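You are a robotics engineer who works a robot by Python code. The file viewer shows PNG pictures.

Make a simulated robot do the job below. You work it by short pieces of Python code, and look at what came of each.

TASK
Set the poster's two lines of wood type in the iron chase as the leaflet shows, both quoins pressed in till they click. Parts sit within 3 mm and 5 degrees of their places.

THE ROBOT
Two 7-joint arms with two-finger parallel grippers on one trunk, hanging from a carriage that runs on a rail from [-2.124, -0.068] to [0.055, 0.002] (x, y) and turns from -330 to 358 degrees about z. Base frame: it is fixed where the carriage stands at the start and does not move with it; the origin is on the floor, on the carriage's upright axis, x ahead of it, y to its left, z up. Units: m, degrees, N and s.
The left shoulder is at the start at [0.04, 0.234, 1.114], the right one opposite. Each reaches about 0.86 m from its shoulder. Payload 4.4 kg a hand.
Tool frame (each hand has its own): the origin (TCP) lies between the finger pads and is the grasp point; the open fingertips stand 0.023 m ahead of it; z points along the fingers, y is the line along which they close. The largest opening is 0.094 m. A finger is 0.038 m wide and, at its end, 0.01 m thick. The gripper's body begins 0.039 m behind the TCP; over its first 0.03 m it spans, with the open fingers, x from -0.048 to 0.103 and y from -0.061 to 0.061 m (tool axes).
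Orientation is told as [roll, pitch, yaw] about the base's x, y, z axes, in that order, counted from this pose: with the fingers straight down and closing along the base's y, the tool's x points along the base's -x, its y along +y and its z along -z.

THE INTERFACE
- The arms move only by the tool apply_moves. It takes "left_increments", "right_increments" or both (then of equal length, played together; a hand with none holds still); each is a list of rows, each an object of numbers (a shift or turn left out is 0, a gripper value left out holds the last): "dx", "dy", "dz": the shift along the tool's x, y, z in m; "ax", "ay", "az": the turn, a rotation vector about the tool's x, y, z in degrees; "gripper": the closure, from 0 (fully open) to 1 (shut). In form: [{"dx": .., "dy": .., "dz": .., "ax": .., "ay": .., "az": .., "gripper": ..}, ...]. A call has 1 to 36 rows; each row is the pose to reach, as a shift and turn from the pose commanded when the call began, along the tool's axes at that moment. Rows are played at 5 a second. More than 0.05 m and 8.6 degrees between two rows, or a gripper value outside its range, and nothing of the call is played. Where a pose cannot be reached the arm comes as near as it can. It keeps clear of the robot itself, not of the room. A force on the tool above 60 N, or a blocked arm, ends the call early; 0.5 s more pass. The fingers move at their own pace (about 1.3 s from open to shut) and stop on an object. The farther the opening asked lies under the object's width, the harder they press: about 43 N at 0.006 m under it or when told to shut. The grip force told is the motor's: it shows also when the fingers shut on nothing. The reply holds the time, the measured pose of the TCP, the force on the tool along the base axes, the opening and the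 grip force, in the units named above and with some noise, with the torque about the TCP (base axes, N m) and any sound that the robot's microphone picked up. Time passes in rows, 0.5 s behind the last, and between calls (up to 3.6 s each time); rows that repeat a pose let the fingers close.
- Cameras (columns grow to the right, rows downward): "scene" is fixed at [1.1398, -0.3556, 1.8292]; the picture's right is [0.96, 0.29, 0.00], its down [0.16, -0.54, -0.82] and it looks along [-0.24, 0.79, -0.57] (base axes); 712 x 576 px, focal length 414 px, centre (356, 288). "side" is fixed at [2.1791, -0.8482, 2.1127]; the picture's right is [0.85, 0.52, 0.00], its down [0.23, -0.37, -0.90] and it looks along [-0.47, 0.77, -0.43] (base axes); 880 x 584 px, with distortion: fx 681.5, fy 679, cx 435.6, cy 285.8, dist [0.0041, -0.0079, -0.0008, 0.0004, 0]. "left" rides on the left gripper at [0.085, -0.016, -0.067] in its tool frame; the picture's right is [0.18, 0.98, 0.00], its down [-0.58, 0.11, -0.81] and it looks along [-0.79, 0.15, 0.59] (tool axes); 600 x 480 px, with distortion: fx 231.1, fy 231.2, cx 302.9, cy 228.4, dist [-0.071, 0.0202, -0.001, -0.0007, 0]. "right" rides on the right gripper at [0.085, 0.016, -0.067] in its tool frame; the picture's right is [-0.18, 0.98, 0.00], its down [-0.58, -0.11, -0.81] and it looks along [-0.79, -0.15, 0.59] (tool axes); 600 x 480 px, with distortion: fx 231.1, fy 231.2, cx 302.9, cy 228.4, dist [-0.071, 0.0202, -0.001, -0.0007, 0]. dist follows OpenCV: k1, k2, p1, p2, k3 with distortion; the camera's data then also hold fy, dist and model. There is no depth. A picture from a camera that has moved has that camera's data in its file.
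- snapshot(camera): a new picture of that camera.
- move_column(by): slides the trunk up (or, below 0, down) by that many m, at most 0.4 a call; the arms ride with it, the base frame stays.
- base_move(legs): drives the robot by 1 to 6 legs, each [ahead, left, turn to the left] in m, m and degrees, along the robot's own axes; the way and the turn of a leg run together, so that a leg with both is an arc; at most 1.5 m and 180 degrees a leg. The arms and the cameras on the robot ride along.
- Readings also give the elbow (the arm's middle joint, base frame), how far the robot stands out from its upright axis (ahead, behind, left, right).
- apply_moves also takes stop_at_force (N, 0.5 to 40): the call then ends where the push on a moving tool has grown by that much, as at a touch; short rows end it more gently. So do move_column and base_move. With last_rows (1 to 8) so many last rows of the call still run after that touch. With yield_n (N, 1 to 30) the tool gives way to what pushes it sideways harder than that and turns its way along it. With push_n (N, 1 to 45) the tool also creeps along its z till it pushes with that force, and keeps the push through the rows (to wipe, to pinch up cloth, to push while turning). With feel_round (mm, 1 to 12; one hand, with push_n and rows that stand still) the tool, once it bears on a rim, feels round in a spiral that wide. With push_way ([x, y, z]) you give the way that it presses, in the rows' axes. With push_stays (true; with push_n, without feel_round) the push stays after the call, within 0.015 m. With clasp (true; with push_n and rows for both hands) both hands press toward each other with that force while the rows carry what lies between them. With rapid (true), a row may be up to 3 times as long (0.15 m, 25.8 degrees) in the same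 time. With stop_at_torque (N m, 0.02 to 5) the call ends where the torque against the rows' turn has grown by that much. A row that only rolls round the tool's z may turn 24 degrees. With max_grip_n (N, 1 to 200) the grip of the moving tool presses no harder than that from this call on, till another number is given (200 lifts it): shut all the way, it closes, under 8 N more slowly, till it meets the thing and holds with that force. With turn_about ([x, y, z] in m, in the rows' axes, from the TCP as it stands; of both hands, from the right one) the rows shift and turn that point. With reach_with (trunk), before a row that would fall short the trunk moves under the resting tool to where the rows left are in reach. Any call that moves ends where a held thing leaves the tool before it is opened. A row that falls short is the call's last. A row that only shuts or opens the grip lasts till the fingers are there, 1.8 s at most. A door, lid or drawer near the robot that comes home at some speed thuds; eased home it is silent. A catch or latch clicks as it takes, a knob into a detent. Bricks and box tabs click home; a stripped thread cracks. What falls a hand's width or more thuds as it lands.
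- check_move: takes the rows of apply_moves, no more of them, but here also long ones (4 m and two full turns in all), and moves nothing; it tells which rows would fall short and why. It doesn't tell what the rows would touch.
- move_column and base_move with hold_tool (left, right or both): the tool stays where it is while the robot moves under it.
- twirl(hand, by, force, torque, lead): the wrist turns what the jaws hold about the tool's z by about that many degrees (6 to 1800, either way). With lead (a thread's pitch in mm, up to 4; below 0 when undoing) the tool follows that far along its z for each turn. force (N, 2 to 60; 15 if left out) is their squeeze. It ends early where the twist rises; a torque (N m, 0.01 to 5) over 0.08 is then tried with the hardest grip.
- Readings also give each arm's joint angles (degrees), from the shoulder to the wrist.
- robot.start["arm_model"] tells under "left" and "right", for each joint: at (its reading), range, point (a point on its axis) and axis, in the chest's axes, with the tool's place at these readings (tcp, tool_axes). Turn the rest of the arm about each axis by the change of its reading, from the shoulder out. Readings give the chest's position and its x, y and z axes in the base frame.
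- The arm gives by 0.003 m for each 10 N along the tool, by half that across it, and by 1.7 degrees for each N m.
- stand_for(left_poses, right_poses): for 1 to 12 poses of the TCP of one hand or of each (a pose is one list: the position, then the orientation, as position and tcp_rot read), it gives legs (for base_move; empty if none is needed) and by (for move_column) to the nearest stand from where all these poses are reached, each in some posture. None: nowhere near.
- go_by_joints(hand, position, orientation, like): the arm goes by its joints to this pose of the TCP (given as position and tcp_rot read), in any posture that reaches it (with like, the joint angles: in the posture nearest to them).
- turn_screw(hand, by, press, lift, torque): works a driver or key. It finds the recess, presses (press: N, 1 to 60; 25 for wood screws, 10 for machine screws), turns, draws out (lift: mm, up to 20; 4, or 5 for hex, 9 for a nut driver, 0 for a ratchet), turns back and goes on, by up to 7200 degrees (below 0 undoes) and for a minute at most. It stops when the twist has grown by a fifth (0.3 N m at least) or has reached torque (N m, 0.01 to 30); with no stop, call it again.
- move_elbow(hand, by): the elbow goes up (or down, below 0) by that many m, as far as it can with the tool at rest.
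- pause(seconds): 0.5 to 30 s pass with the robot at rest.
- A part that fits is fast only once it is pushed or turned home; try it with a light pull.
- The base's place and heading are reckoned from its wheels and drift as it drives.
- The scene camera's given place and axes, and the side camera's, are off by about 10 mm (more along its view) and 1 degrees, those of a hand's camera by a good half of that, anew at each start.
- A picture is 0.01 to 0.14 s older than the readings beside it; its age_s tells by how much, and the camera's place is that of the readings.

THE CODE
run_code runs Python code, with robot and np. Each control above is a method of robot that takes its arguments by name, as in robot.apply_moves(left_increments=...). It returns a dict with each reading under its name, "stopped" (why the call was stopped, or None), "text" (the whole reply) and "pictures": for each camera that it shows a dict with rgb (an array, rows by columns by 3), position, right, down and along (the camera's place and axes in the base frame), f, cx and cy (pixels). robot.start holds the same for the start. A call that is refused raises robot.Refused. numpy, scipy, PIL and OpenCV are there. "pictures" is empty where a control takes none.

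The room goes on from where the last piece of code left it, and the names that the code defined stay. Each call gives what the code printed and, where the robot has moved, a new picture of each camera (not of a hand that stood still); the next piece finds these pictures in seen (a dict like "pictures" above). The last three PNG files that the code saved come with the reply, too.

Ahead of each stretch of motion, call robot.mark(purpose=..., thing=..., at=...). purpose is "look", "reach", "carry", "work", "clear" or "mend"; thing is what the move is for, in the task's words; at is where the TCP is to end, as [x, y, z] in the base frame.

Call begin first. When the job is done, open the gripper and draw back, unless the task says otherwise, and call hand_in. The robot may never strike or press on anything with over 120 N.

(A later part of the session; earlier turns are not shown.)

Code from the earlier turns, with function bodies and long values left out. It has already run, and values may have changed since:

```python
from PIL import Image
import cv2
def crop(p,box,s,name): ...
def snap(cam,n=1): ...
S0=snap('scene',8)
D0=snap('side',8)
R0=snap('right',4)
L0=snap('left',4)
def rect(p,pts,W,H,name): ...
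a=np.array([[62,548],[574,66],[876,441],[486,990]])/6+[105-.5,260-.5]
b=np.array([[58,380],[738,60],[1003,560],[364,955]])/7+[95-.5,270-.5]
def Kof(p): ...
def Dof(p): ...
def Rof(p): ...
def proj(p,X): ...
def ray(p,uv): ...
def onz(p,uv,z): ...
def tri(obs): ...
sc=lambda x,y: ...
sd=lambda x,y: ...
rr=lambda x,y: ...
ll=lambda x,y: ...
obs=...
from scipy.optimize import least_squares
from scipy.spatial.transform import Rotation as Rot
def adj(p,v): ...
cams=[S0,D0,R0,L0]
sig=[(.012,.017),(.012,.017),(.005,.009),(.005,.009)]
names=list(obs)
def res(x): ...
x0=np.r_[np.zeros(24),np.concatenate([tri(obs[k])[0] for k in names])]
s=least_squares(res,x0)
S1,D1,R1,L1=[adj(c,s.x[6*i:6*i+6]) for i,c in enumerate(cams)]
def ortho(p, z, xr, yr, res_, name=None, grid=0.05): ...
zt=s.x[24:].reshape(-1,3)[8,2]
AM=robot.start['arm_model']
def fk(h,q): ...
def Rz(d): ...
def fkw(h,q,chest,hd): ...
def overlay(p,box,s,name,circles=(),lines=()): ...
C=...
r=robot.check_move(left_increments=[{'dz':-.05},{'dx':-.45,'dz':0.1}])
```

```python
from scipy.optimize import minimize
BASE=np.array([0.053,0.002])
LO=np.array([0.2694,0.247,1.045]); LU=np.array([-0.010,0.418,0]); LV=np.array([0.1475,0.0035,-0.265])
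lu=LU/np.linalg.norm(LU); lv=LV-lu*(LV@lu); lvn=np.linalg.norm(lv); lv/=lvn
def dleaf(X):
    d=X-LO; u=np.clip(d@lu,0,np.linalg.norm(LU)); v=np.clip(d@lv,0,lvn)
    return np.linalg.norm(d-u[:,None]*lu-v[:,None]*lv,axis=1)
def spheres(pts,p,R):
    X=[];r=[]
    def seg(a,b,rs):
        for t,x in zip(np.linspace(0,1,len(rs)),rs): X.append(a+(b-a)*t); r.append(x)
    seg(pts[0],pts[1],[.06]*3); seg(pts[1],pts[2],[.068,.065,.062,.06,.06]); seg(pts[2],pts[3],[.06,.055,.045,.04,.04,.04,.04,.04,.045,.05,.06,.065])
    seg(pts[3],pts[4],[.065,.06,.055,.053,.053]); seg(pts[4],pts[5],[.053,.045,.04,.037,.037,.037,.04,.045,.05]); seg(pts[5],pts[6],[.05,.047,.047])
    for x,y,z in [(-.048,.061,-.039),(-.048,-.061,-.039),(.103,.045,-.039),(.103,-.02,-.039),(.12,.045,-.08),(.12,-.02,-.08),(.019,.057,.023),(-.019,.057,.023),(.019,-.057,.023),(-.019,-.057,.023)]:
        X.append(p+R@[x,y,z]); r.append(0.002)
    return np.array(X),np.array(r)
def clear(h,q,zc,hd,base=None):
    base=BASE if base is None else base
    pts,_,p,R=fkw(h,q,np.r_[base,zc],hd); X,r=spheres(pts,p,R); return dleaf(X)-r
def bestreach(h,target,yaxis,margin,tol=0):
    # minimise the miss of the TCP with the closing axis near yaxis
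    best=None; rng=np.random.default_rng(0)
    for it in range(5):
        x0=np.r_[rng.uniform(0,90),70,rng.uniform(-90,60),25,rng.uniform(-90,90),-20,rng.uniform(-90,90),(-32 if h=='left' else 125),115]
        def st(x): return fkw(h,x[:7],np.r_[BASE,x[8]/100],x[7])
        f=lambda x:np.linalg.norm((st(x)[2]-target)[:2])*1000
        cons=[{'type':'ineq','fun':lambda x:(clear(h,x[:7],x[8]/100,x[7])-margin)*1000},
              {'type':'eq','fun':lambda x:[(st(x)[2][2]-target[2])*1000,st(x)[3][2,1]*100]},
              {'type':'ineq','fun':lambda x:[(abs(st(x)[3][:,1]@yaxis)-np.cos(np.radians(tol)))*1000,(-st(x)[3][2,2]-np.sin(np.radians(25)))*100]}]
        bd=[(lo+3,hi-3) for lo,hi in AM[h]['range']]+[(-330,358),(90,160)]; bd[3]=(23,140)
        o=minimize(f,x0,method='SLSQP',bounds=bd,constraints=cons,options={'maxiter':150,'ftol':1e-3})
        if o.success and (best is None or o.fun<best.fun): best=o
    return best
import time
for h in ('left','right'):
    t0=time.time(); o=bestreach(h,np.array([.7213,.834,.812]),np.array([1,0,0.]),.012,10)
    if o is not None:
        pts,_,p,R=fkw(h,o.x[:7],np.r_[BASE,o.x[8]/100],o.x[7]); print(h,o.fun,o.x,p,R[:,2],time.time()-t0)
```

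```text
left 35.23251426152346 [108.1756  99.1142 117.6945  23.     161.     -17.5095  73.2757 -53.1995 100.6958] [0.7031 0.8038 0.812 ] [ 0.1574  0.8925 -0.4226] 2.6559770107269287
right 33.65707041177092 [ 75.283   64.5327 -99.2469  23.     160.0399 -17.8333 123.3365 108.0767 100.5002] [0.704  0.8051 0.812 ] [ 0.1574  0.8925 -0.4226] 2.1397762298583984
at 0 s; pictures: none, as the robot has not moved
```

```python
R00=np.diag([-1.,1,-1])
def Rt(yaw,lean=0,roll=0):
    # yaw as in tcp_rot; lean>0: fingers point ahead (away from the camera side)
    return Rz(yaw)@Rot.from_euler('x',roll,degrees=True).as_matrix()@Rot.from_euler('y',-lean,degrees=True).as_matrix()@R00
def rpy2R(r): return Rot.from_euler('xyz',r,degrees=True).as_matrix()@R00
def R2rpy(R): return Rot.from_matrix(R@R00).as_euler('xyz',degrees=True)
def swivel(h,pts):
    a=pts[5]-pts[1]; a/=np.linalg.norm(a); up=np.array([0,0,1.])-a*a[2]; up/=np.linalg.norm(up)
    out=np.cross(a,up)*(1 if h=='right' else -1); e=pts[3]-pts[1]
    return np.degrees(np.arctan2(e@out,e@up))
def ik(h,p,R,zc,hd,sw,q0=None,base=None):
    base=BASE if base is None else base
    q0=np.array([80,100,-100,80,90,-80,0.]) if q0 is None else np.array(q0,float)
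    def f(q):
        pts,_,pp,RR=fkw(h,q,np.r_[base,zc],hd)
        return np.r_[(pp-p)*1000,Rot.from_matrix(RR@R.T).as_rotvec()*300,(swivel(h,pts)-sw)*.3]
    lo=[-400]*7;hi=[400]*7; lo[3]=15; q0[3]=max(q0[3],16)
    o=least_squares(f,q0,bounds=(lo,hi),max_nfev=60); return o.x,np.linalg.norm(o.fun[:3])
T={'A1':([.705,.233,.824],Rt(44)),'V':([.572,.266,.824],Rt(-92)),'Vup':([.572,.266,.88],Rt(0)),'A2':([.536,.716,.824],Rt(56)),'J':([.513,.504,.824],Rt(160)),
'red':([.484,.205,.815],Rt(99,45)),'rake0':([.758,.715,.825],Rt(90,50)),'rake1':([.60,.73,.86],Rt(90,20)),'L':([.575,.82,.82],Rt(55,30)),'A3':([.57,.825,.818],Rt(90,40)),
'wood':([.476,.646,.82],Rt(100)),'q1':([.447,.418,.82],Rt(180)),'q2':([.485,.437,.82],Rt(64)),'qq':([.722,.543,.825],Rt(2)),'B':([.672,.555,.827],Rt(92))}
for hd,zc in [(115,1.12),(120,1.17),(110,1.08),(127,1.21)]:
    print('---',hd,zc)
    for k,(p,R) in T.items():
        out=[]
        for sw in (30,60,90):
            q,e=ik('right',np.array(p),R,zc,hd,sw); c=clear('right',q,zc,hd); out.append('%5.0f/%3.0f'%(c[:-10].min()*1000,c[-10:].min()*1000))
            if sw==60: qq=q
        sh=np.r_[BASE,zc]+Rz(hd)@[.04,-.2344,0]
        print('%6s d=%.3f'%(k,np.linalg.norm(np.array(p)-R[:,2]*.162-sh)),out,np.round(qq))
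```

```text
--- 115 1.12
    A1 d=0.485 ['   67/207', '   67/207', '   67/207'] [  78.  144. -115.  103.   93.  -56.   28.]
     V d=0.373 ['   67/ 98', '   67/ 98', '   67/ 98'] [  76.  142. -116.  127.   78.  -56. -167.]
   Vup d=0.357 ['   67/111', '   67/111', '   67/111'] [  69.  145. -105.  130.   86.  -58.   98.]
    A2 d=0.660 ['   43/ 68', '   40/ 68', '   33/ 68'] [  92.   72. -123.   51.  112.  -66.   33.]
     J d=0.472 ['   65/ 65', '   66/ 65', '   63/ 65'] [ 50. 105. -84. 106.  91. -56. -44.]
   red d=0.320 ['   67/ 31', '   67/ 31', '   67/ 31'] [  87.  174. -135.  137.   88.  -16.  -41.]
 rake0 d=0.708 ['   35/293', '   36/293', '   34/293'] [ 40.  74. -73.  15. 168. -40. -72.]
 rake1 d=0.651 ['   52/152', '   51/152', '   44/152'] [ 109.   79. -140.   55.  115.  -47.   -7.]
     L d=0.696 ['   20/ 87', '   18/ 87', '   11/ 87'] [  76.   60. -110.   27.   99.  -43.   33.]
    A3 d=0.690 ['   27/119', '   26/119', '   19/119'] [  72.   66. -106.   33.  131.  -29.  -24.]
  wood d=0.574 ['   56/ 14', '   53/ 14', '   46/ 14'] [ 123.   79. -155.   81.  102.  -59.   10.]
    q1 d=0.370 ['   54/ 18', '   54/ 18', '   54/ 18'] [ 58. 111. -95. 127.  76. -56. -45.]
    q2 d=0.406 ['   67/ 18', '   67/ 18', '   67/ 18'] [ 60. 111. -96. 120.  82. -55.  62.]
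    qq d=0.638 ['   62/223', '   62/223', '   60/223'] [  73.   99. -105.   60.  110.  -64.   70.]
     B d=0.609 ['   62/205', '   63/205', '   61/205'] [ 60.  99. -93.  70. 107. -62. -10.]
--- 120 1.17
    A1 d=0.510 ['   91/207', '   91/207', '   91/207'] [  85.  148. -123.   97.   90.  -54.   24.]
     V d=0.399 ['   91/ 98', '   91/ 98', '   91/ 98'] [  84.  147. -126.  121.   72.  -54. -169.]
   Vup d=0.377 ['   91/111', '   91/111', '   91/111'] [  76.  150. -117.  126.   79.  -56.   97.]
    A2 d=0.663 ['   75/ 68', '   68/ 68', '   52/ 68'] [  72.   77. -106.   49.  110.  -63.   31.]
     J d=0.483 ['   91/ 65', '   89/ 65', '   83/ 65'] [  75.  109. -113.  104.   86.  -53.  -44.]
   red d=0.364 ['   91/ 31', '   91/ 31', '   91/ 31'] [  92.  180. -139.  128.  -81.   17.  122.]
 rake0 d=0.722 ['   56/284', '   54/284', '   50/284'] [ 193.  106. -225.   15.  171.  -38.  -78.]
 rake1 d=0.655 ['   82/152', '   77/152', '   64/152'] [  76.   86. -109.   53.  114.  -44.  -10.]
     L d=0.700 ['   50/ 87', '   45/ 87', '   37/ 87'] [ 63.  62. -98.  21. 101. -40.  29.]
    A3 d=0.696 ['   53/119', '   48/119', '   38/119'] [ 55.  67. -90.  26. 139. -28. -35.]
  wood d=0.579 ['   84/ 14', '   80/ 14', '   64/ 14'] [ 114.   87. -148.   80.   99.  -56.    9.]
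    q1 d=0.387 ['   54/ 18', '   54/ 18', '   54/ 18'] [  78.  115. -120.  124.   69.  -54.  -45.]
    q2 d=0.421 ['   88/ 18', '   88/ 18', '   87/ 18'] [  78.  116. -118.  117.   75.  -53.   61.]
    qq d=0.649 ['   87/223', '   84/223', '   77/223'] [ 101.  104. -135.   56.  108.  -61.   66.]
     B d=0.620 ['   88/205', '   86/205', '   78/205'] [  91.  104. -125.   67.  105.  -59.  -13.]
--- 110 1.08
    A1 d=0.469 ['   64/207', '   64/207', '   64/207'] [  72.  139. -107.  107.   96.  -59.   30.]
     V d=0.358 ['   64/ 98', '   64/ 98', '   64/ 98'] [  68.  136. -105.  130.   83.  -57. -165.]
   Vup d=0.347 ['   64/111', '   64/111', '   64/111'] [ 62. 141. -94. 132.  93. -60.  99.]
    A2 d=0.664 ['   28/ 68', '   32/ 68', '   30/ 68'] [  98.   64. -128.   49.  114.  -70.   33.]
     J d=0.470 ['   60/ 65', '   63/ 65', '   64/ 65'] [ 21. 105. -51. 107.  96. -59. -44.]
   red d=0.287 ['   64/ 31', '   64/ 31', '   64/ 31'] [  82.  167. -130.  143.   78.  -16.  -24.]
 rake0 d=0.702 ['   35/297', '   38/297', '   37/297'] [ 62.  71. -94.  15. 165. -42. -67.]
 rake1 d=0.654 ['   41/152', '   45/152', '   44/152'] [ 111.   72. -140.   53.  117.  -51.   -7.]
     L d=0.699 ['    1/ 87', '    5/ 87', '    3/ 87'] [  83.   52. -115.   22.  102.  -47.   30.]
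    A3 d=0.690 ['   14/119', '   20/119', '   18/119'] [  82.   60. -115.   32.  130.  -32.  -21.]
  wood d=0.577 ['   44/ 14', '   48/ 14', '   48/ 14'] [ 121.   72. -149.   80.  106.  -63.    9.]
    q1 d=0.366 ['   54/ 18', '   54/ 18', '   54/ 18'] [ 35. 108. -67. 128.  83. -57. -45.]
    q2 d=0.401 ['   63/ 18', '   64/ 18', '   64/ 18'] [ 39. 109. -70. 121.  88. -57.  62.]
    qq d=0.634 ['   58/223', '   61/223', '   61/223'] [ 19.  97. -50.  62. 111. -67.  71.]
     B d=0.606 ['   58/205', '   61/205', '   61/205'] [ 12.  98. -43.  71. 109. -65.  -9.]
--- 127 1.21
    A1 d=0.541 ['  120/207', '  120/207', '  117/207'] [  91.  155. -128.   90.   89.  -52.   18.]
     V d=0.430 ['  120/ 98', '  120/ 98', '  118/ 98'] [  89.  156. -132.  115.   70.  -52. -175.]
   Vup d=0.404 ['  120/111', '  120/111', '  120/111'] [  82.  158. -125.  121.   76.  -54.   92.]
    A2 d=0.667 ['  104/ 68', '   93/ 68', '   74/ 68'] [ 24.  81. -58.  47. 109. -60.  29.]
     J d=0.497 ['  116/ 65', '  115/ 65', '   99/ 65'] [  89.  118. -129.  101.   82.  -51.  -47.]
   red d=0.409 ['  120/ 31', '  120/ 31', '  120/ 31'] [  96.  188. -140.  119.  -66.   19.  103.]
 rake0 d=0.739 ['   78/274', '   75/274', '   69/274'] [ 164.  110. -195.   15.  174.  -37.  -83.]
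 rake1 d=0.660 ['  110/152', '  101/152', '   82/152'] [ 136.   97. -170.   50.  115.  -42.  -14.]
     L d=0.703 ['   67/ 86', '   68/ 86', '   63/ 86'] [ 45.  65. -80.  15. 105. -37.  22.]
    A3 d=0.704 ['   72/118', '   68/118', '   61/118'] [ 35.  67. -69.  15. 149. -31. -48.]
  wood d=0.584 ['   84/ 14', '   84/ 14', '   80/ 14'] [ 112.   97. -149.   78.   96.  -53.    7.]
    q1 d=0.405 ['   54/ 18', '   54/ 18', '   54/ 18'] [  90.  125. -134.  120.   64.  -53.  -49.]
    q2 d=0.439 ['   88/ 18', '   88/ 18', '   88/ 18'] [  89.  125. -132.  113.   71.  -52.   58.]
    qq d=0.664 ['  110/223', '  104/223', '   88/223'] [ 110.  112. -144.   49.  109.  -59.   60.]
     B d=0.633 ['  114/205', '  108/205', '   91/205'] [ 103.  112. -137.   62.  104.  -57.  -18.]
at 0 s; pictures: none, as the robot has not moved
```

```python
arc=lambda r,z,a0,a1:[[BASE[0]+r*np.cos(t),BASE[1]+r*np.sin(t),z] for t in np.radians(np.linspace(a0,a1,30))]
overlay(S1,(0,150,330,576),3,'a.png',[],[arc(.69,1.08,60,205),arc(.69,.8,60,205),[LO,LO+LU,LO+LU+LV,LO+LV,LO]])
# leaflet top edge as seen from the left hand
for uv in [(100,55),(300,93),(500,137)]:
    d=ray(L1,uv)[0]
    for x in (0.265,):
        t=(x-L1['position'][0])/d[0]; print(L1['position']+t*d)
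# books on the other table
print(tri([(S1,(133/3.5,200+172/3.5)),(D1,(274/3.5,190+188/3.5))]))
print(tri([(S1,(933/3.5,200+86/3.5)),(D1,(1055/3.5,190+212/3.5))]))
print('table corner',tri([(S1,(403/3.5,200+820/3.5)),(D1,(310/3.5,190+745/3.5))]))
for k,(p,R) in {'V':([.572,.266,.824],Rt(0)),'Vup':([.565,.266,.91],Rt(0)),'A1':([.705,.233,.824],Rt(44)),'I':([.59,.2,.824],Rt(140)),'Iup':([.59,.2,.88],Rt(140)),'red':([.473,.28,.82],Rt(99)),'redup':([.473,.28,.87],Rt(99)),'A2':([.536,.716,.824],Rt(56))}.items():
    for sw in (50,70,85):
        q,e=ik('right',np.array(p),R,1.159,106,sw); pts=fkw('right',q,np.r_[BASE,1.159],106)[0]; print(k,sw,np.round(q),pts[3],round(clear('right',q,1.159,106).min(),3))
```

```text
[0.265  0.3545 1.0441]
[0.265  0.4058 1.0456]
[0.265  0.4714 1.0454]
(array([-0.4889,  0.6629,  1.0176]), [array([ 0.4, -0.5]), array([-0.4,  0.4])])
(array([0.1801, 1.2988, 0.9107]), [array([ 0. , -0.3]), array([-0.1,  0.4])])
table corner (array([0.2351, 0.1609, 0.7751]), [array([ 0.2, -0.2]), array([-0.2,  0.1])])
V 50 [  65.  121. -113.  124.   73.  -46.  113.] [0.6335 0.046  1.2199] 0.084
V 70 [  90.  129. -123.  124.   70.  -63.  106.] [ 0.6223 -0.0171  1.1416] 0.084
V 85 [ 105.  136. -126.  124.   66.  -76.  100.] [ 0.6005 -0.0472  1.0752] 0.084
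Vup 50 [ 51. 130. -94. 131.  86. -48. 108.] [0.6105 0.0277 1.2912] 0.114
Vup 70 [  77.  132. -103.  131.   81.  -67.  106.] [ 0.6156 -0.0291  1.2032] 0.114
Vup 85 [  95.  136. -108.  131.   78.  -81.  103.] [ 0.6068 -0.0532  1.1287] 0.114
A1 50 [  71.  126. -117.  103.   94.  -46.   34.] [0.627  0.0093 1.2112] 0.114
A1 70 [  91.  133. -119.  103.   83.  -62.   34.] [ 0.6135 -0.0402  1.1405] 0.114
A1 85 [ 104.  138. -118.  103.   75.  -75.   31.] [ 0.5956 -0.0602  1.0805] 0.114
I 50 [  71.  132. -121.  126.   72.  -46.  -37.] [ 0.6138 -0.0275  1.2196] 0.114
I 70 [  90.  141. -123.  126.   69.  -64.  -44.] [ 0.5894 -0.0878  1.141 ] 0.114
I 85 [ 103.  148. -123.  126.   66.  -77.  -50.] [ 0.5613 -0.1134  1.0745] 0.114
Iup 50 [  62.  137. -110.  130.   80.  -47.  -41.] [ 0.5981 -0.0372  1.2668] 0.114
Iup 70 [  83.  143. -113.  130.   76.  -66.  -45.] [ 0.5844 -0.0955  1.1816] 0.114
Iup 85 [  97.  148. -113.  130.   73.  -80.  -49.] [ 0.565  -0.1189  1.1093] 0.114
red 50 [  58.  111. -109.  136.   58.  -49.   42.] [0.64   0.1118 1.2071] 0.004
red 70 [  93.  120. -131.  136.   59.  -66.   30.] [0.636  0.0381 1.1295] 0.004
red 85 [ 110.  129. -137.  136.   58.  -78.   22.] [ 0.6144 -0.0031  1.0638] 0.004
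redup 50 [ 47. 117. -94. 141.  66. -49.  39.] [0.631  0.0988 1.2535] 0.029
redup 70 [  83.  122. -115.  141.   67.  -67.   30.] [0.6357 0.0313 1.1681] 0.029
redup 85 [ 103.  128. -124.  141.   66.  -81.   24.] [ 0.6213 -0.0042  1.0957] 0.029
A2 50 [  83.   51. -126.   33.  125.  -65.   25.] [0.4633 0.4217 1.1084] 0.068
A2 70 [  75.   53. -101.   33.  105.  -70.   28.] [0.472  0.4123 1.0887] 0.068
A2 85 [ 68.  53. -81.  33.  90. -75.  28.] [0.4738 0.4068 1.072 ] 0.065
at 0 s; pictures: a.png
```

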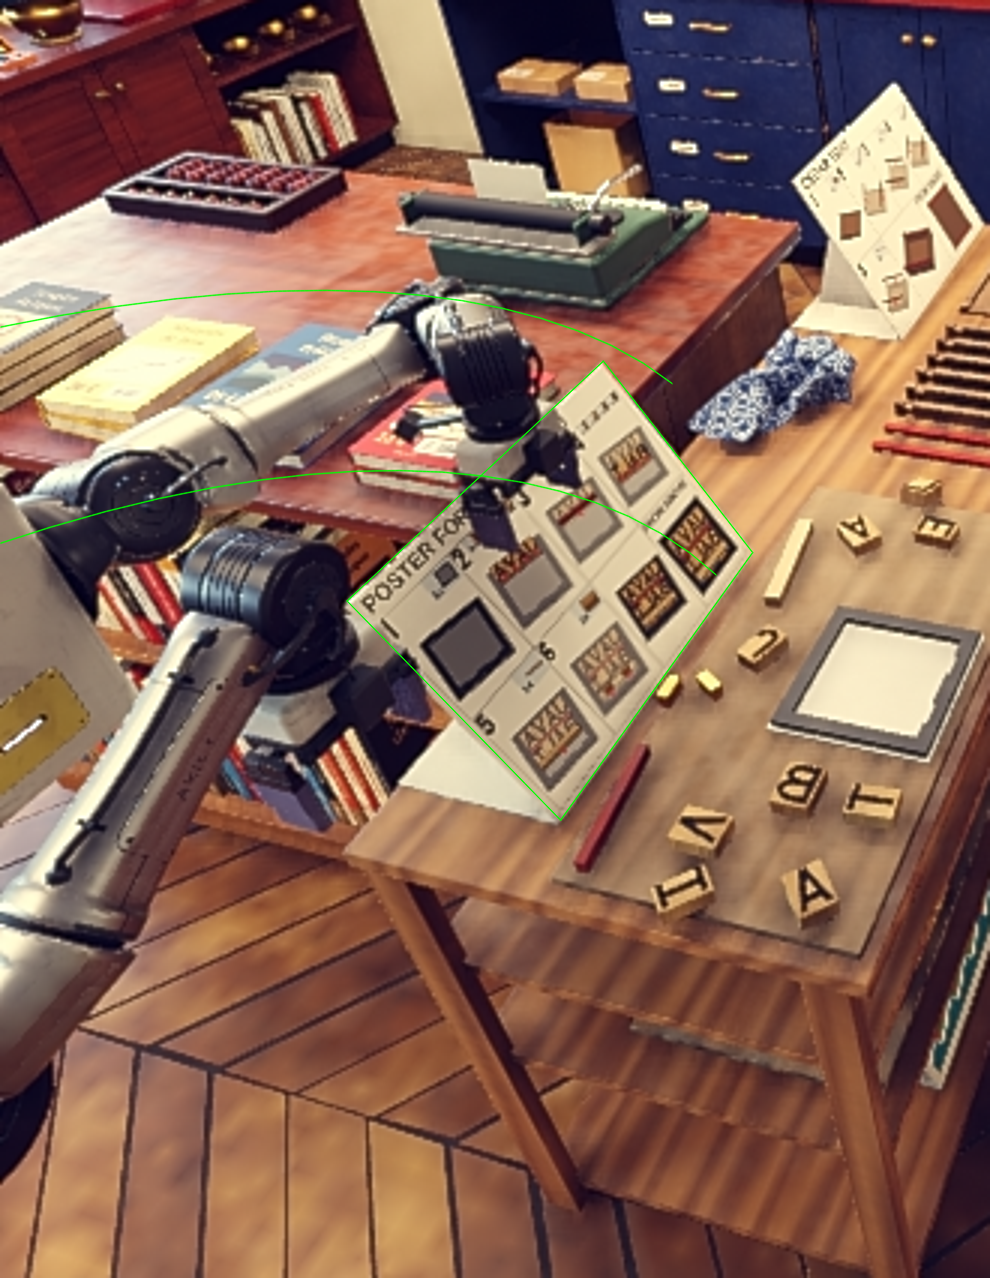

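```python
ps=[robot.snapshot(camera='right')['pictures']['right'] for i in range(6)]
print(np.array([np.r_[p['position'],p['along']] for p in ps])); print(np.std([p['rgb'].astype(float) for p in ps],axis=0).mean())
LAST={}
def rep(r):
    LAST.update(r)
    print('t',r.get('t'),'stopped:',r['stopped'])
    skip=('left_','stands out','chest axes','t:','trunk travel')
    print('   '+' | '.join(l.replace('right_','') for l in r['text'].split('\n') if not l.startswith(skip)))
    return r
def cur(): return np.array(LAST['right_position']),rpy2R(LAST['right_tcp_rot'])
from scipy.spatial.transform import Slerp
def path(p0,R0,way,v=.04,w=8.0,blend=True,ease=True):
    # way: list of (p,R); returns smooth list of poses
    P=[np.array(p0,float)]+[np.array(x[0],float) for x in way]; Rs=[R0]+[x[1] for x in way]
    c=[0]
    for i in range(len(way)):
        c.append(c[-1]+max(np.linalg.norm(P[i+1]-P[i])/v,np.degrees(Rot.from_matrix(Rs[i+1]@Rs[i].T).magnitude())/w,1e-3))
    c=np.array(c); n=int(np.ceil(c[-1]+(1.6 if ease else 0))); st=np.ones(n)
    if ease and n>=4: st[0]=.5; st[-1]=.25; st[-2]=.65
    elif ease and n>=2: st[-1]=.5
    t=np.minimum(np.cumsum(st)/st.sum()*c[-1],c[-1]); P=np.array(P)
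    sl=Slerp(c,Rot.from_matrix(np.array(Rs)))
    return [(np.array([np.interp(x,c,P[:,j]) for j in range(3)]),sl(x).as_matrix()) for x in t]
def torows(poses,p0,R0,grip=None):
    rows=[]
    for i,(p,R) in enumerate(poses):
        d=R0.T@(p-p0); a_=Rot.from_matrix(R0.T@R).as_rotvec(degrees=True)
        row=dict(zip(('dx','dy','dz','ax','ay','az'),map(float,np.r_[d,a_])))
        if grip is not None:
            g=grip[i] if hasattr(grip,'__len__') else grip
            if g is not None: row['gripper']=float(np.clip(1-g/.094,0,1))
        rows.append(row)
    return rows
robot.mark(purpose='reach',thing='wood type V',at=[.572,.266,.824])
rep(robot.move_column(by=0.05))
print(LAST['left_position'],LAST['left_elbow'])
rep(robot.base_move(legs=[[0.052,0.0017,0],[0,0,15]]))
print(LAST['left_position'],LAST['left_elbow'])
```

```text
[[ 0.358   0.0907  1.1711  0.7935 -0.1483 -0.5903]
 [ 0.358   0.0907  1.1711  0.7935 -0.1483 -0.5903]
 [ 0.358   0.0907  1.1711  0.7935 -0.1483 -0.5903]
 [ 0.358   0.0907  1.1711  0.7935 -0.1483 -0.5903]
 [ 0.358   0.0907  1.1711  0.7935 -0.1483 -0.5903]
 [ 0.358   0.0907  1.1711  0.7935 -0.1483 -0.5903]]
5.220303653012793
t 1.2 stopped: None
   position: [0.4419, 0.0756, 1.1529] | tcp_rot: [0.1, 0.1, 0.1] | contact_force: [-0.2, 0.1, 0.1] | wrist_torque: [0.03, 0.01, 0.03] | gripper_width: 0.0941 | finger_force: 0.0 | joint angles: [89.7, 2.0, -64.7, 92.7, 91.0, -115.2, 90.8] | elbow: [0.4165, -0.2177, 1.1775] | robot x, y, heading: [-0.0015, -0.0003, 0.0] | chest position: [-0.0006, 0.0, 1.1649]
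[0.3269, 0.422, 1.0953] [0.0785, 0.6073, 1.1471]
t 3.3 stopped: None
   position: [0.4596, 0.189, 1.1544] | tcp_rot: [0.0, 0.0, 14.8] | contact_force: [0.0, -1.1, -0.3] | wrist_torque: [-0.01, 0.0, 0.02] | gripper_width: 0.0941 | finger_force: 0.1 | joint angles: [89.8, 2.0, -64.7, 92.7, 91.0, -115.3, 90.8] | elbow: [0.5087, -0.1061, 1.1776] | robot x, y, heading: [0.0546, -0.002, 14.7] | chest position: [0.0517, 0.0027, 1.1643]
[0.2587, 0.4928, 1.0961] [-0.0256, 0.6095, 1.1457]
at 3 s; pictures: scene, right, left, side
```

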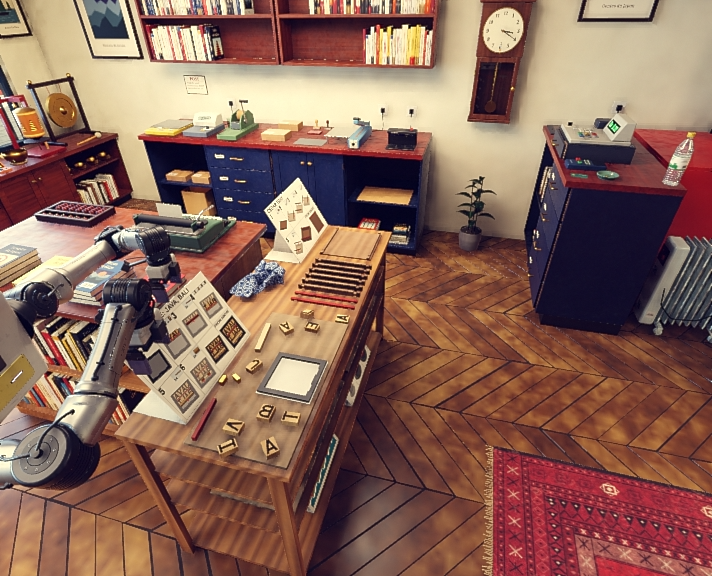

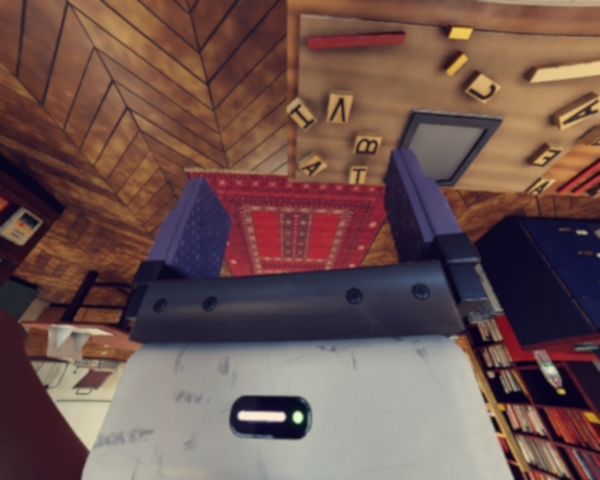

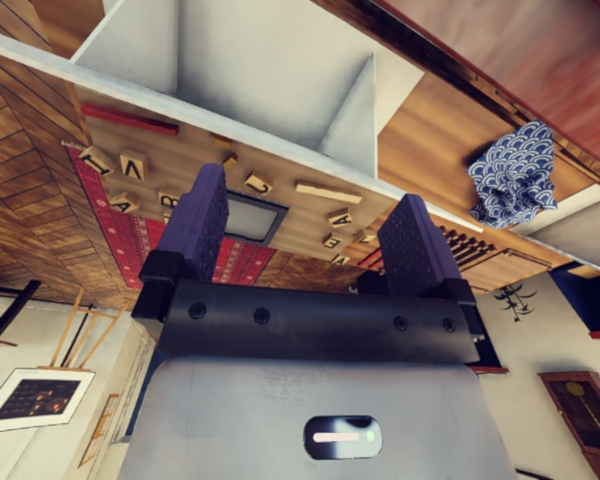

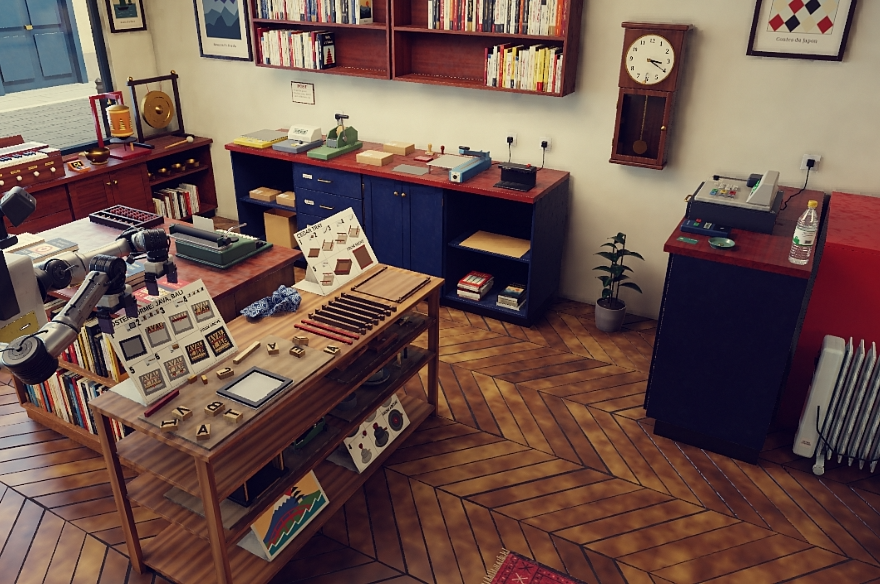

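```python
VIEWS=[]
def look(tag,n=8):
    p=snap('right',n); p['tcp'],p['Rt']=cur(); p['w']=LAST['right_gripper_width']; p['tag']=tag; p['q']=list(LAST['right_joint angles']); p['cmd']=CMD.get('pose'); VIEWS.append(p); return p
CMD={}
R2=look('high'); L2=snap('left',8); D2=snap('side',8); S2=snap('scene',8)
def go(way,grip=None,v=.04,w=8.0,hold=0,start=None,check=True,ease=True,**kw):
    p0,R0=start or CMD.get('pose') or cur()
    poses=path(p0,R0,way,v,w,ease=ease); poses+= [poses[-1]]*hold
    return play(poses,grip,(p0,R0),check,**kw)
def play(poses,grip=None,start=None,check=True,**kw):
    p0,R0=start or CMD.get('pose') or cur()
    if callable(grip): grip=[grip(i,len(poses),poses[i]) for i in range(len(poses))]
    rows=torows(poses,p0,R0,grip)
    if check:
        c=robot.check_move(right_increments=rows)['text']
        if 'every row' not in c: print('NOT PLAYED:',c); raise RuntimeError(c)
    r=rep(robot.apply_moves(right_increments=rows,**kw))
    if r['stopped'] is None and not any(k in kw for k in ('push_n','yield_n')):
        CMD['pose']=poses[-1]; p,R=cur(); print('   rows',len(rows),'meas-cmd mm',np.round((p-poses[-1][0])*1000,1),'deg',np.round(Rot.from_matrix(R@poses[-1][1].T).as_rotvec(degrees=True),2))
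    else: CMD['pose']=None
    return r
go([([.562,.266,.905],Rt(-2))],grip=.054)
R3=look('V hover hd15')
```

```text
t 5.6 stopped: None
   position: [0.5649, 0.2643, 0.9051] | tcp_rot: [-0.1, 0.1, -2.1] | contact_force: [-0.3, 0.0, -0.9] | wrist_torque: [0.04, 0.04, 0.0] | gripper_width: 0.0542 | finger_force: 0.1 | joint angles: [79.9, -6.8, -90.9, 58.5, 81.4, -85.2, 82.7] | elbow: [0.4809, -0.0506, 1.1011] | right joints allow a turn about the tool's z of: [90.0, -250.0] | robot x, y, heading: [0.0546, -0.002, 14.7] | chest position: [0.0517, 0.0025, 1.1639]
   rows 9 meas-cmd mm [ 2.9 -1.7  0.1] deg [-0.1  0.1 -0.1]
at 6 s; pictures: scene, right, side
```

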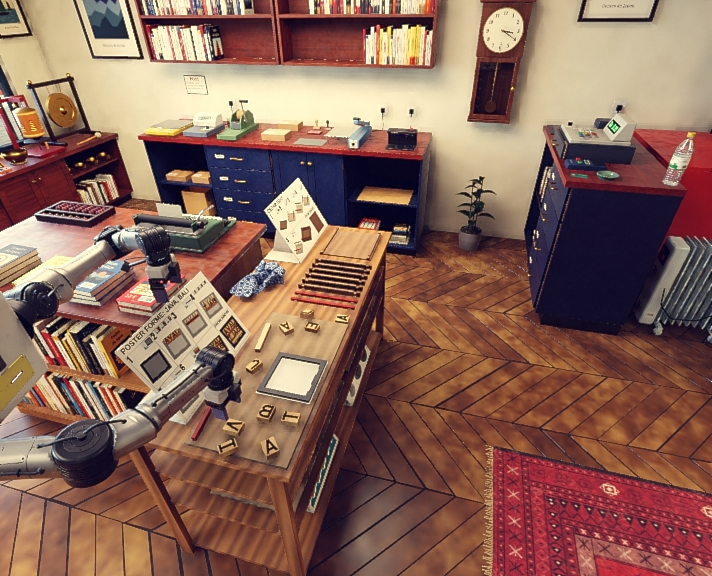

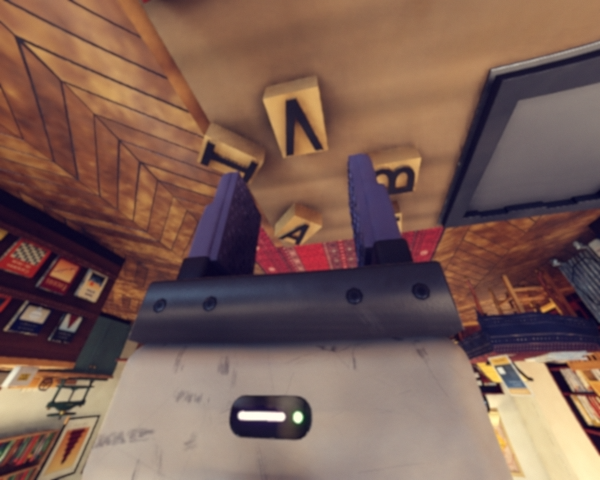

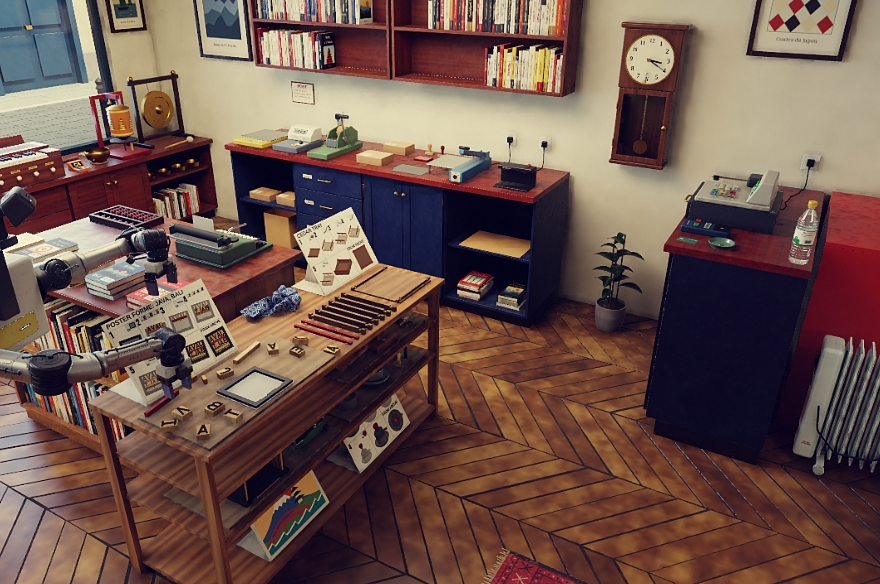

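```python
rep(robot.base_move(legs=[[0,0,92]],hold_tool='right'))
print(LAST['left_position'],LAST['left_elbow'])
CMD['pose']=None
R4=look('V hover hd107')
```

```text
t 18.7 stopped: None
   position: [0.5685, 0.256, 0.9062] | tcp_rot: [0.2, 0.0, -2.9] | contact_force: [-0.9, -0.3, -0.6] | wrist_torque: [0.03, 0.01, 0.0] | gripper_width: 0.0542 | finger_force: 0.1 | joint angles: [67.1, 131.4, -102.6, 130.7, 81.6, -57.4, 108.9] | elbow: [0.6103, -0.0183, 1.2441] | robot x, y, heading: [0.0493, 0.0043, 105.7] | chest position: [0.0514, 0.0018, 1.1632]
[-0.4432, 0.2001, 1.0959] [-0.5548, -0.0894, 1.1476]
at 19 s; pictures: scene, right, left, side
```

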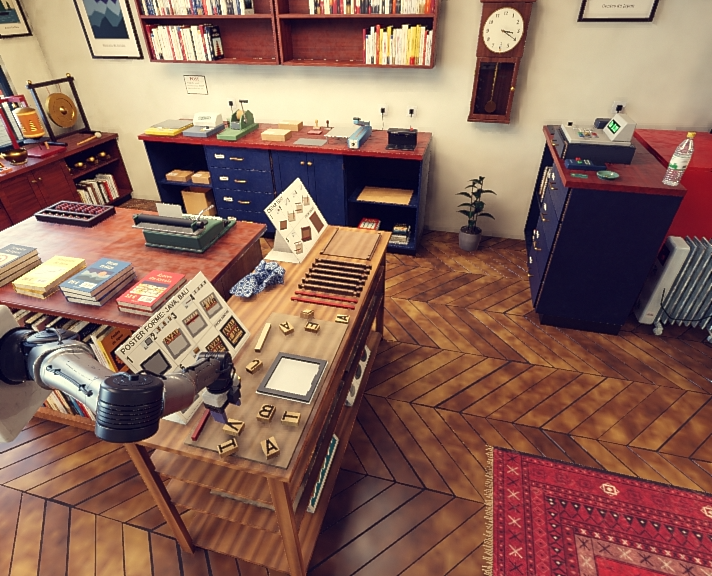

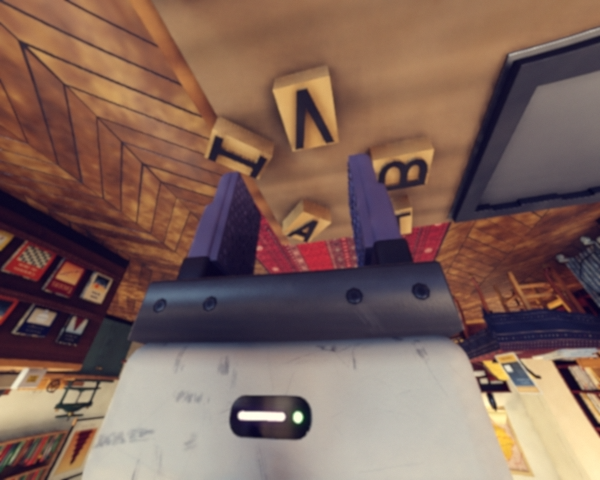

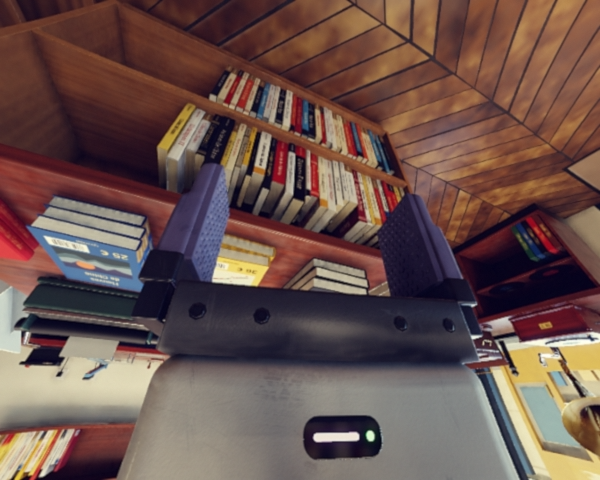

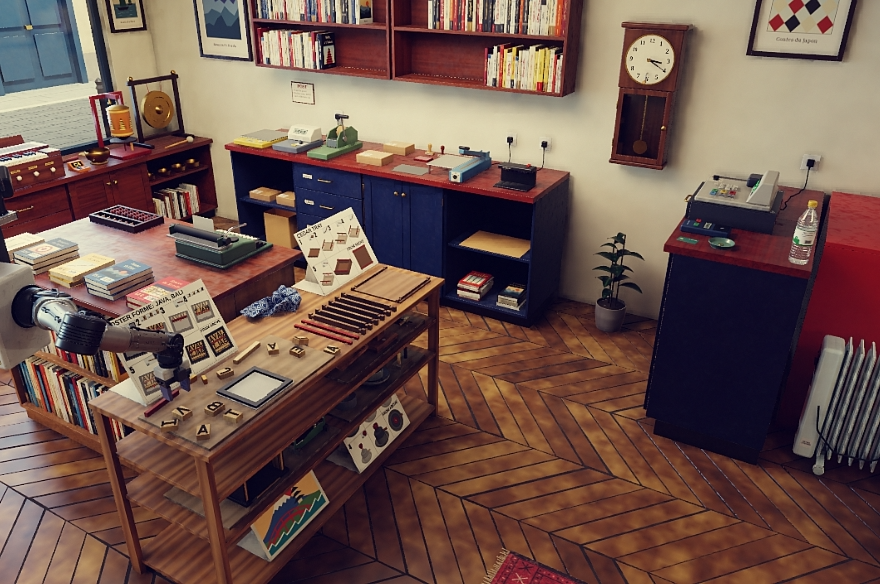

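```python
def zoom(p,box,s,name,gam=1.0,lines=(),pts=(),ticks=10):
    rgb=255*(np.clip(p['rgb'],0,255)/255)**gam
    im=Image.fromarray(rgb.astype(np.uint8)).crop(box); im=np.array(im.resize((int(im.width*s),int(im.height*s)),Image.BICUBIC))
    T=lambda uv:(np.array(uv)+.5-box[:2])*s-.5
    if ticks:
        for u in range(-(-box[0]//ticks)*ticks,box[2],ticks):
            x=int(round(T([u,0])[0])); cv2.line(im,(x,0),(x,8),(0,255,255),1); cv2.putText(im,str(u),(x-12,20),0,.38,(0,255,255),1)
        for v in range(-(-box[1]//ticks)*ticks,box[3],ticks):
            y=int(round(T([0,v])[1])); cv2.line(im,(0,y),(8,y),(0,255,255),1); cv2.putText(im,str(v),(10,y+4),0,.38,(0,255,255),1)
    for L in lines:
        L=np.array(L); X=np.concatenate([np.linspace(L[i],L[i+1],12) for i in range(len(L)-1)])
        if (((X-p['position'])@p['along'])<.01).any(): continue
        cv2.polylines(im,[np.round(T(proj(p,X))*16).astype(np.int32)],False,(0,255,0),1,cv2.LINE_AA,4)
    for uv in pts:
        u=T(uv); cv2.circle(im,(int(round(u[0])),int(round(u[1]))),1,(255,0,255),-1)
    Image.fromarray(im).save(name)
def fingerlines(p,w=None):
    w=p['w'] if w is None else w; out=[]
    for sg in (1,-1):
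        y=sg*w/2; y2=sg*(w/2+.01)
        for L in ([[.019,y,-.03],[.019,y,.023],[-.019,y,.023],[-.019,y,-.03]],[[.019,y,.023],[.019,y2,.023],[.019,y2,0]]):
            out.append(np.array(L)@p['Rt'].T+p['tcp'])
    return out
R0['tcp']=np.array(robot.start['right_position']); R0['Rt']=rpy2R(robot.start['right_tcp_rot']); R0['w']=.0941
for p in (R0,R2,R3,R4): print(p['Rt'].T@(p['position']-p['tcp']),(Rof(p)@p['Rt']).ravel())
zoom(R4,(170,50,450,290),5,'a.png',.7,fingerlines(R4))
zoom(R2,(130,130,490,300),4,'b.png',.7,fingerlines(R2))
zoom(R2,(280,0,600,200),5,'c.png',1)
```

```text
[ 0.0837  0.0158 -0.067 ] [-0.1858  0.9826  0.0009 -0.5784 -0.1087 -0.8084 -0.7943 -0.1507  0.5886]
[ 0.0838  0.014  -0.0672] [-0.184   0.9829 -0.0001 -0.5811 -0.1089 -0.8065 -0.7927 -0.1484  0.5912]
[ 0.0851  0.0148 -0.0661] [-0.1854  0.9827  0.0004 -0.5816 -0.1094 -0.8061 -0.7921 -0.1497  0.5918]
[ 0.0847  0.0148 -0.0663] [-0.1875  0.9823 -0.001  -0.5812 -0.1117 -0.8061 -0.7919 -0.1506  0.5918]
at 19 s; pictures: a.png, b.png, c.png
```

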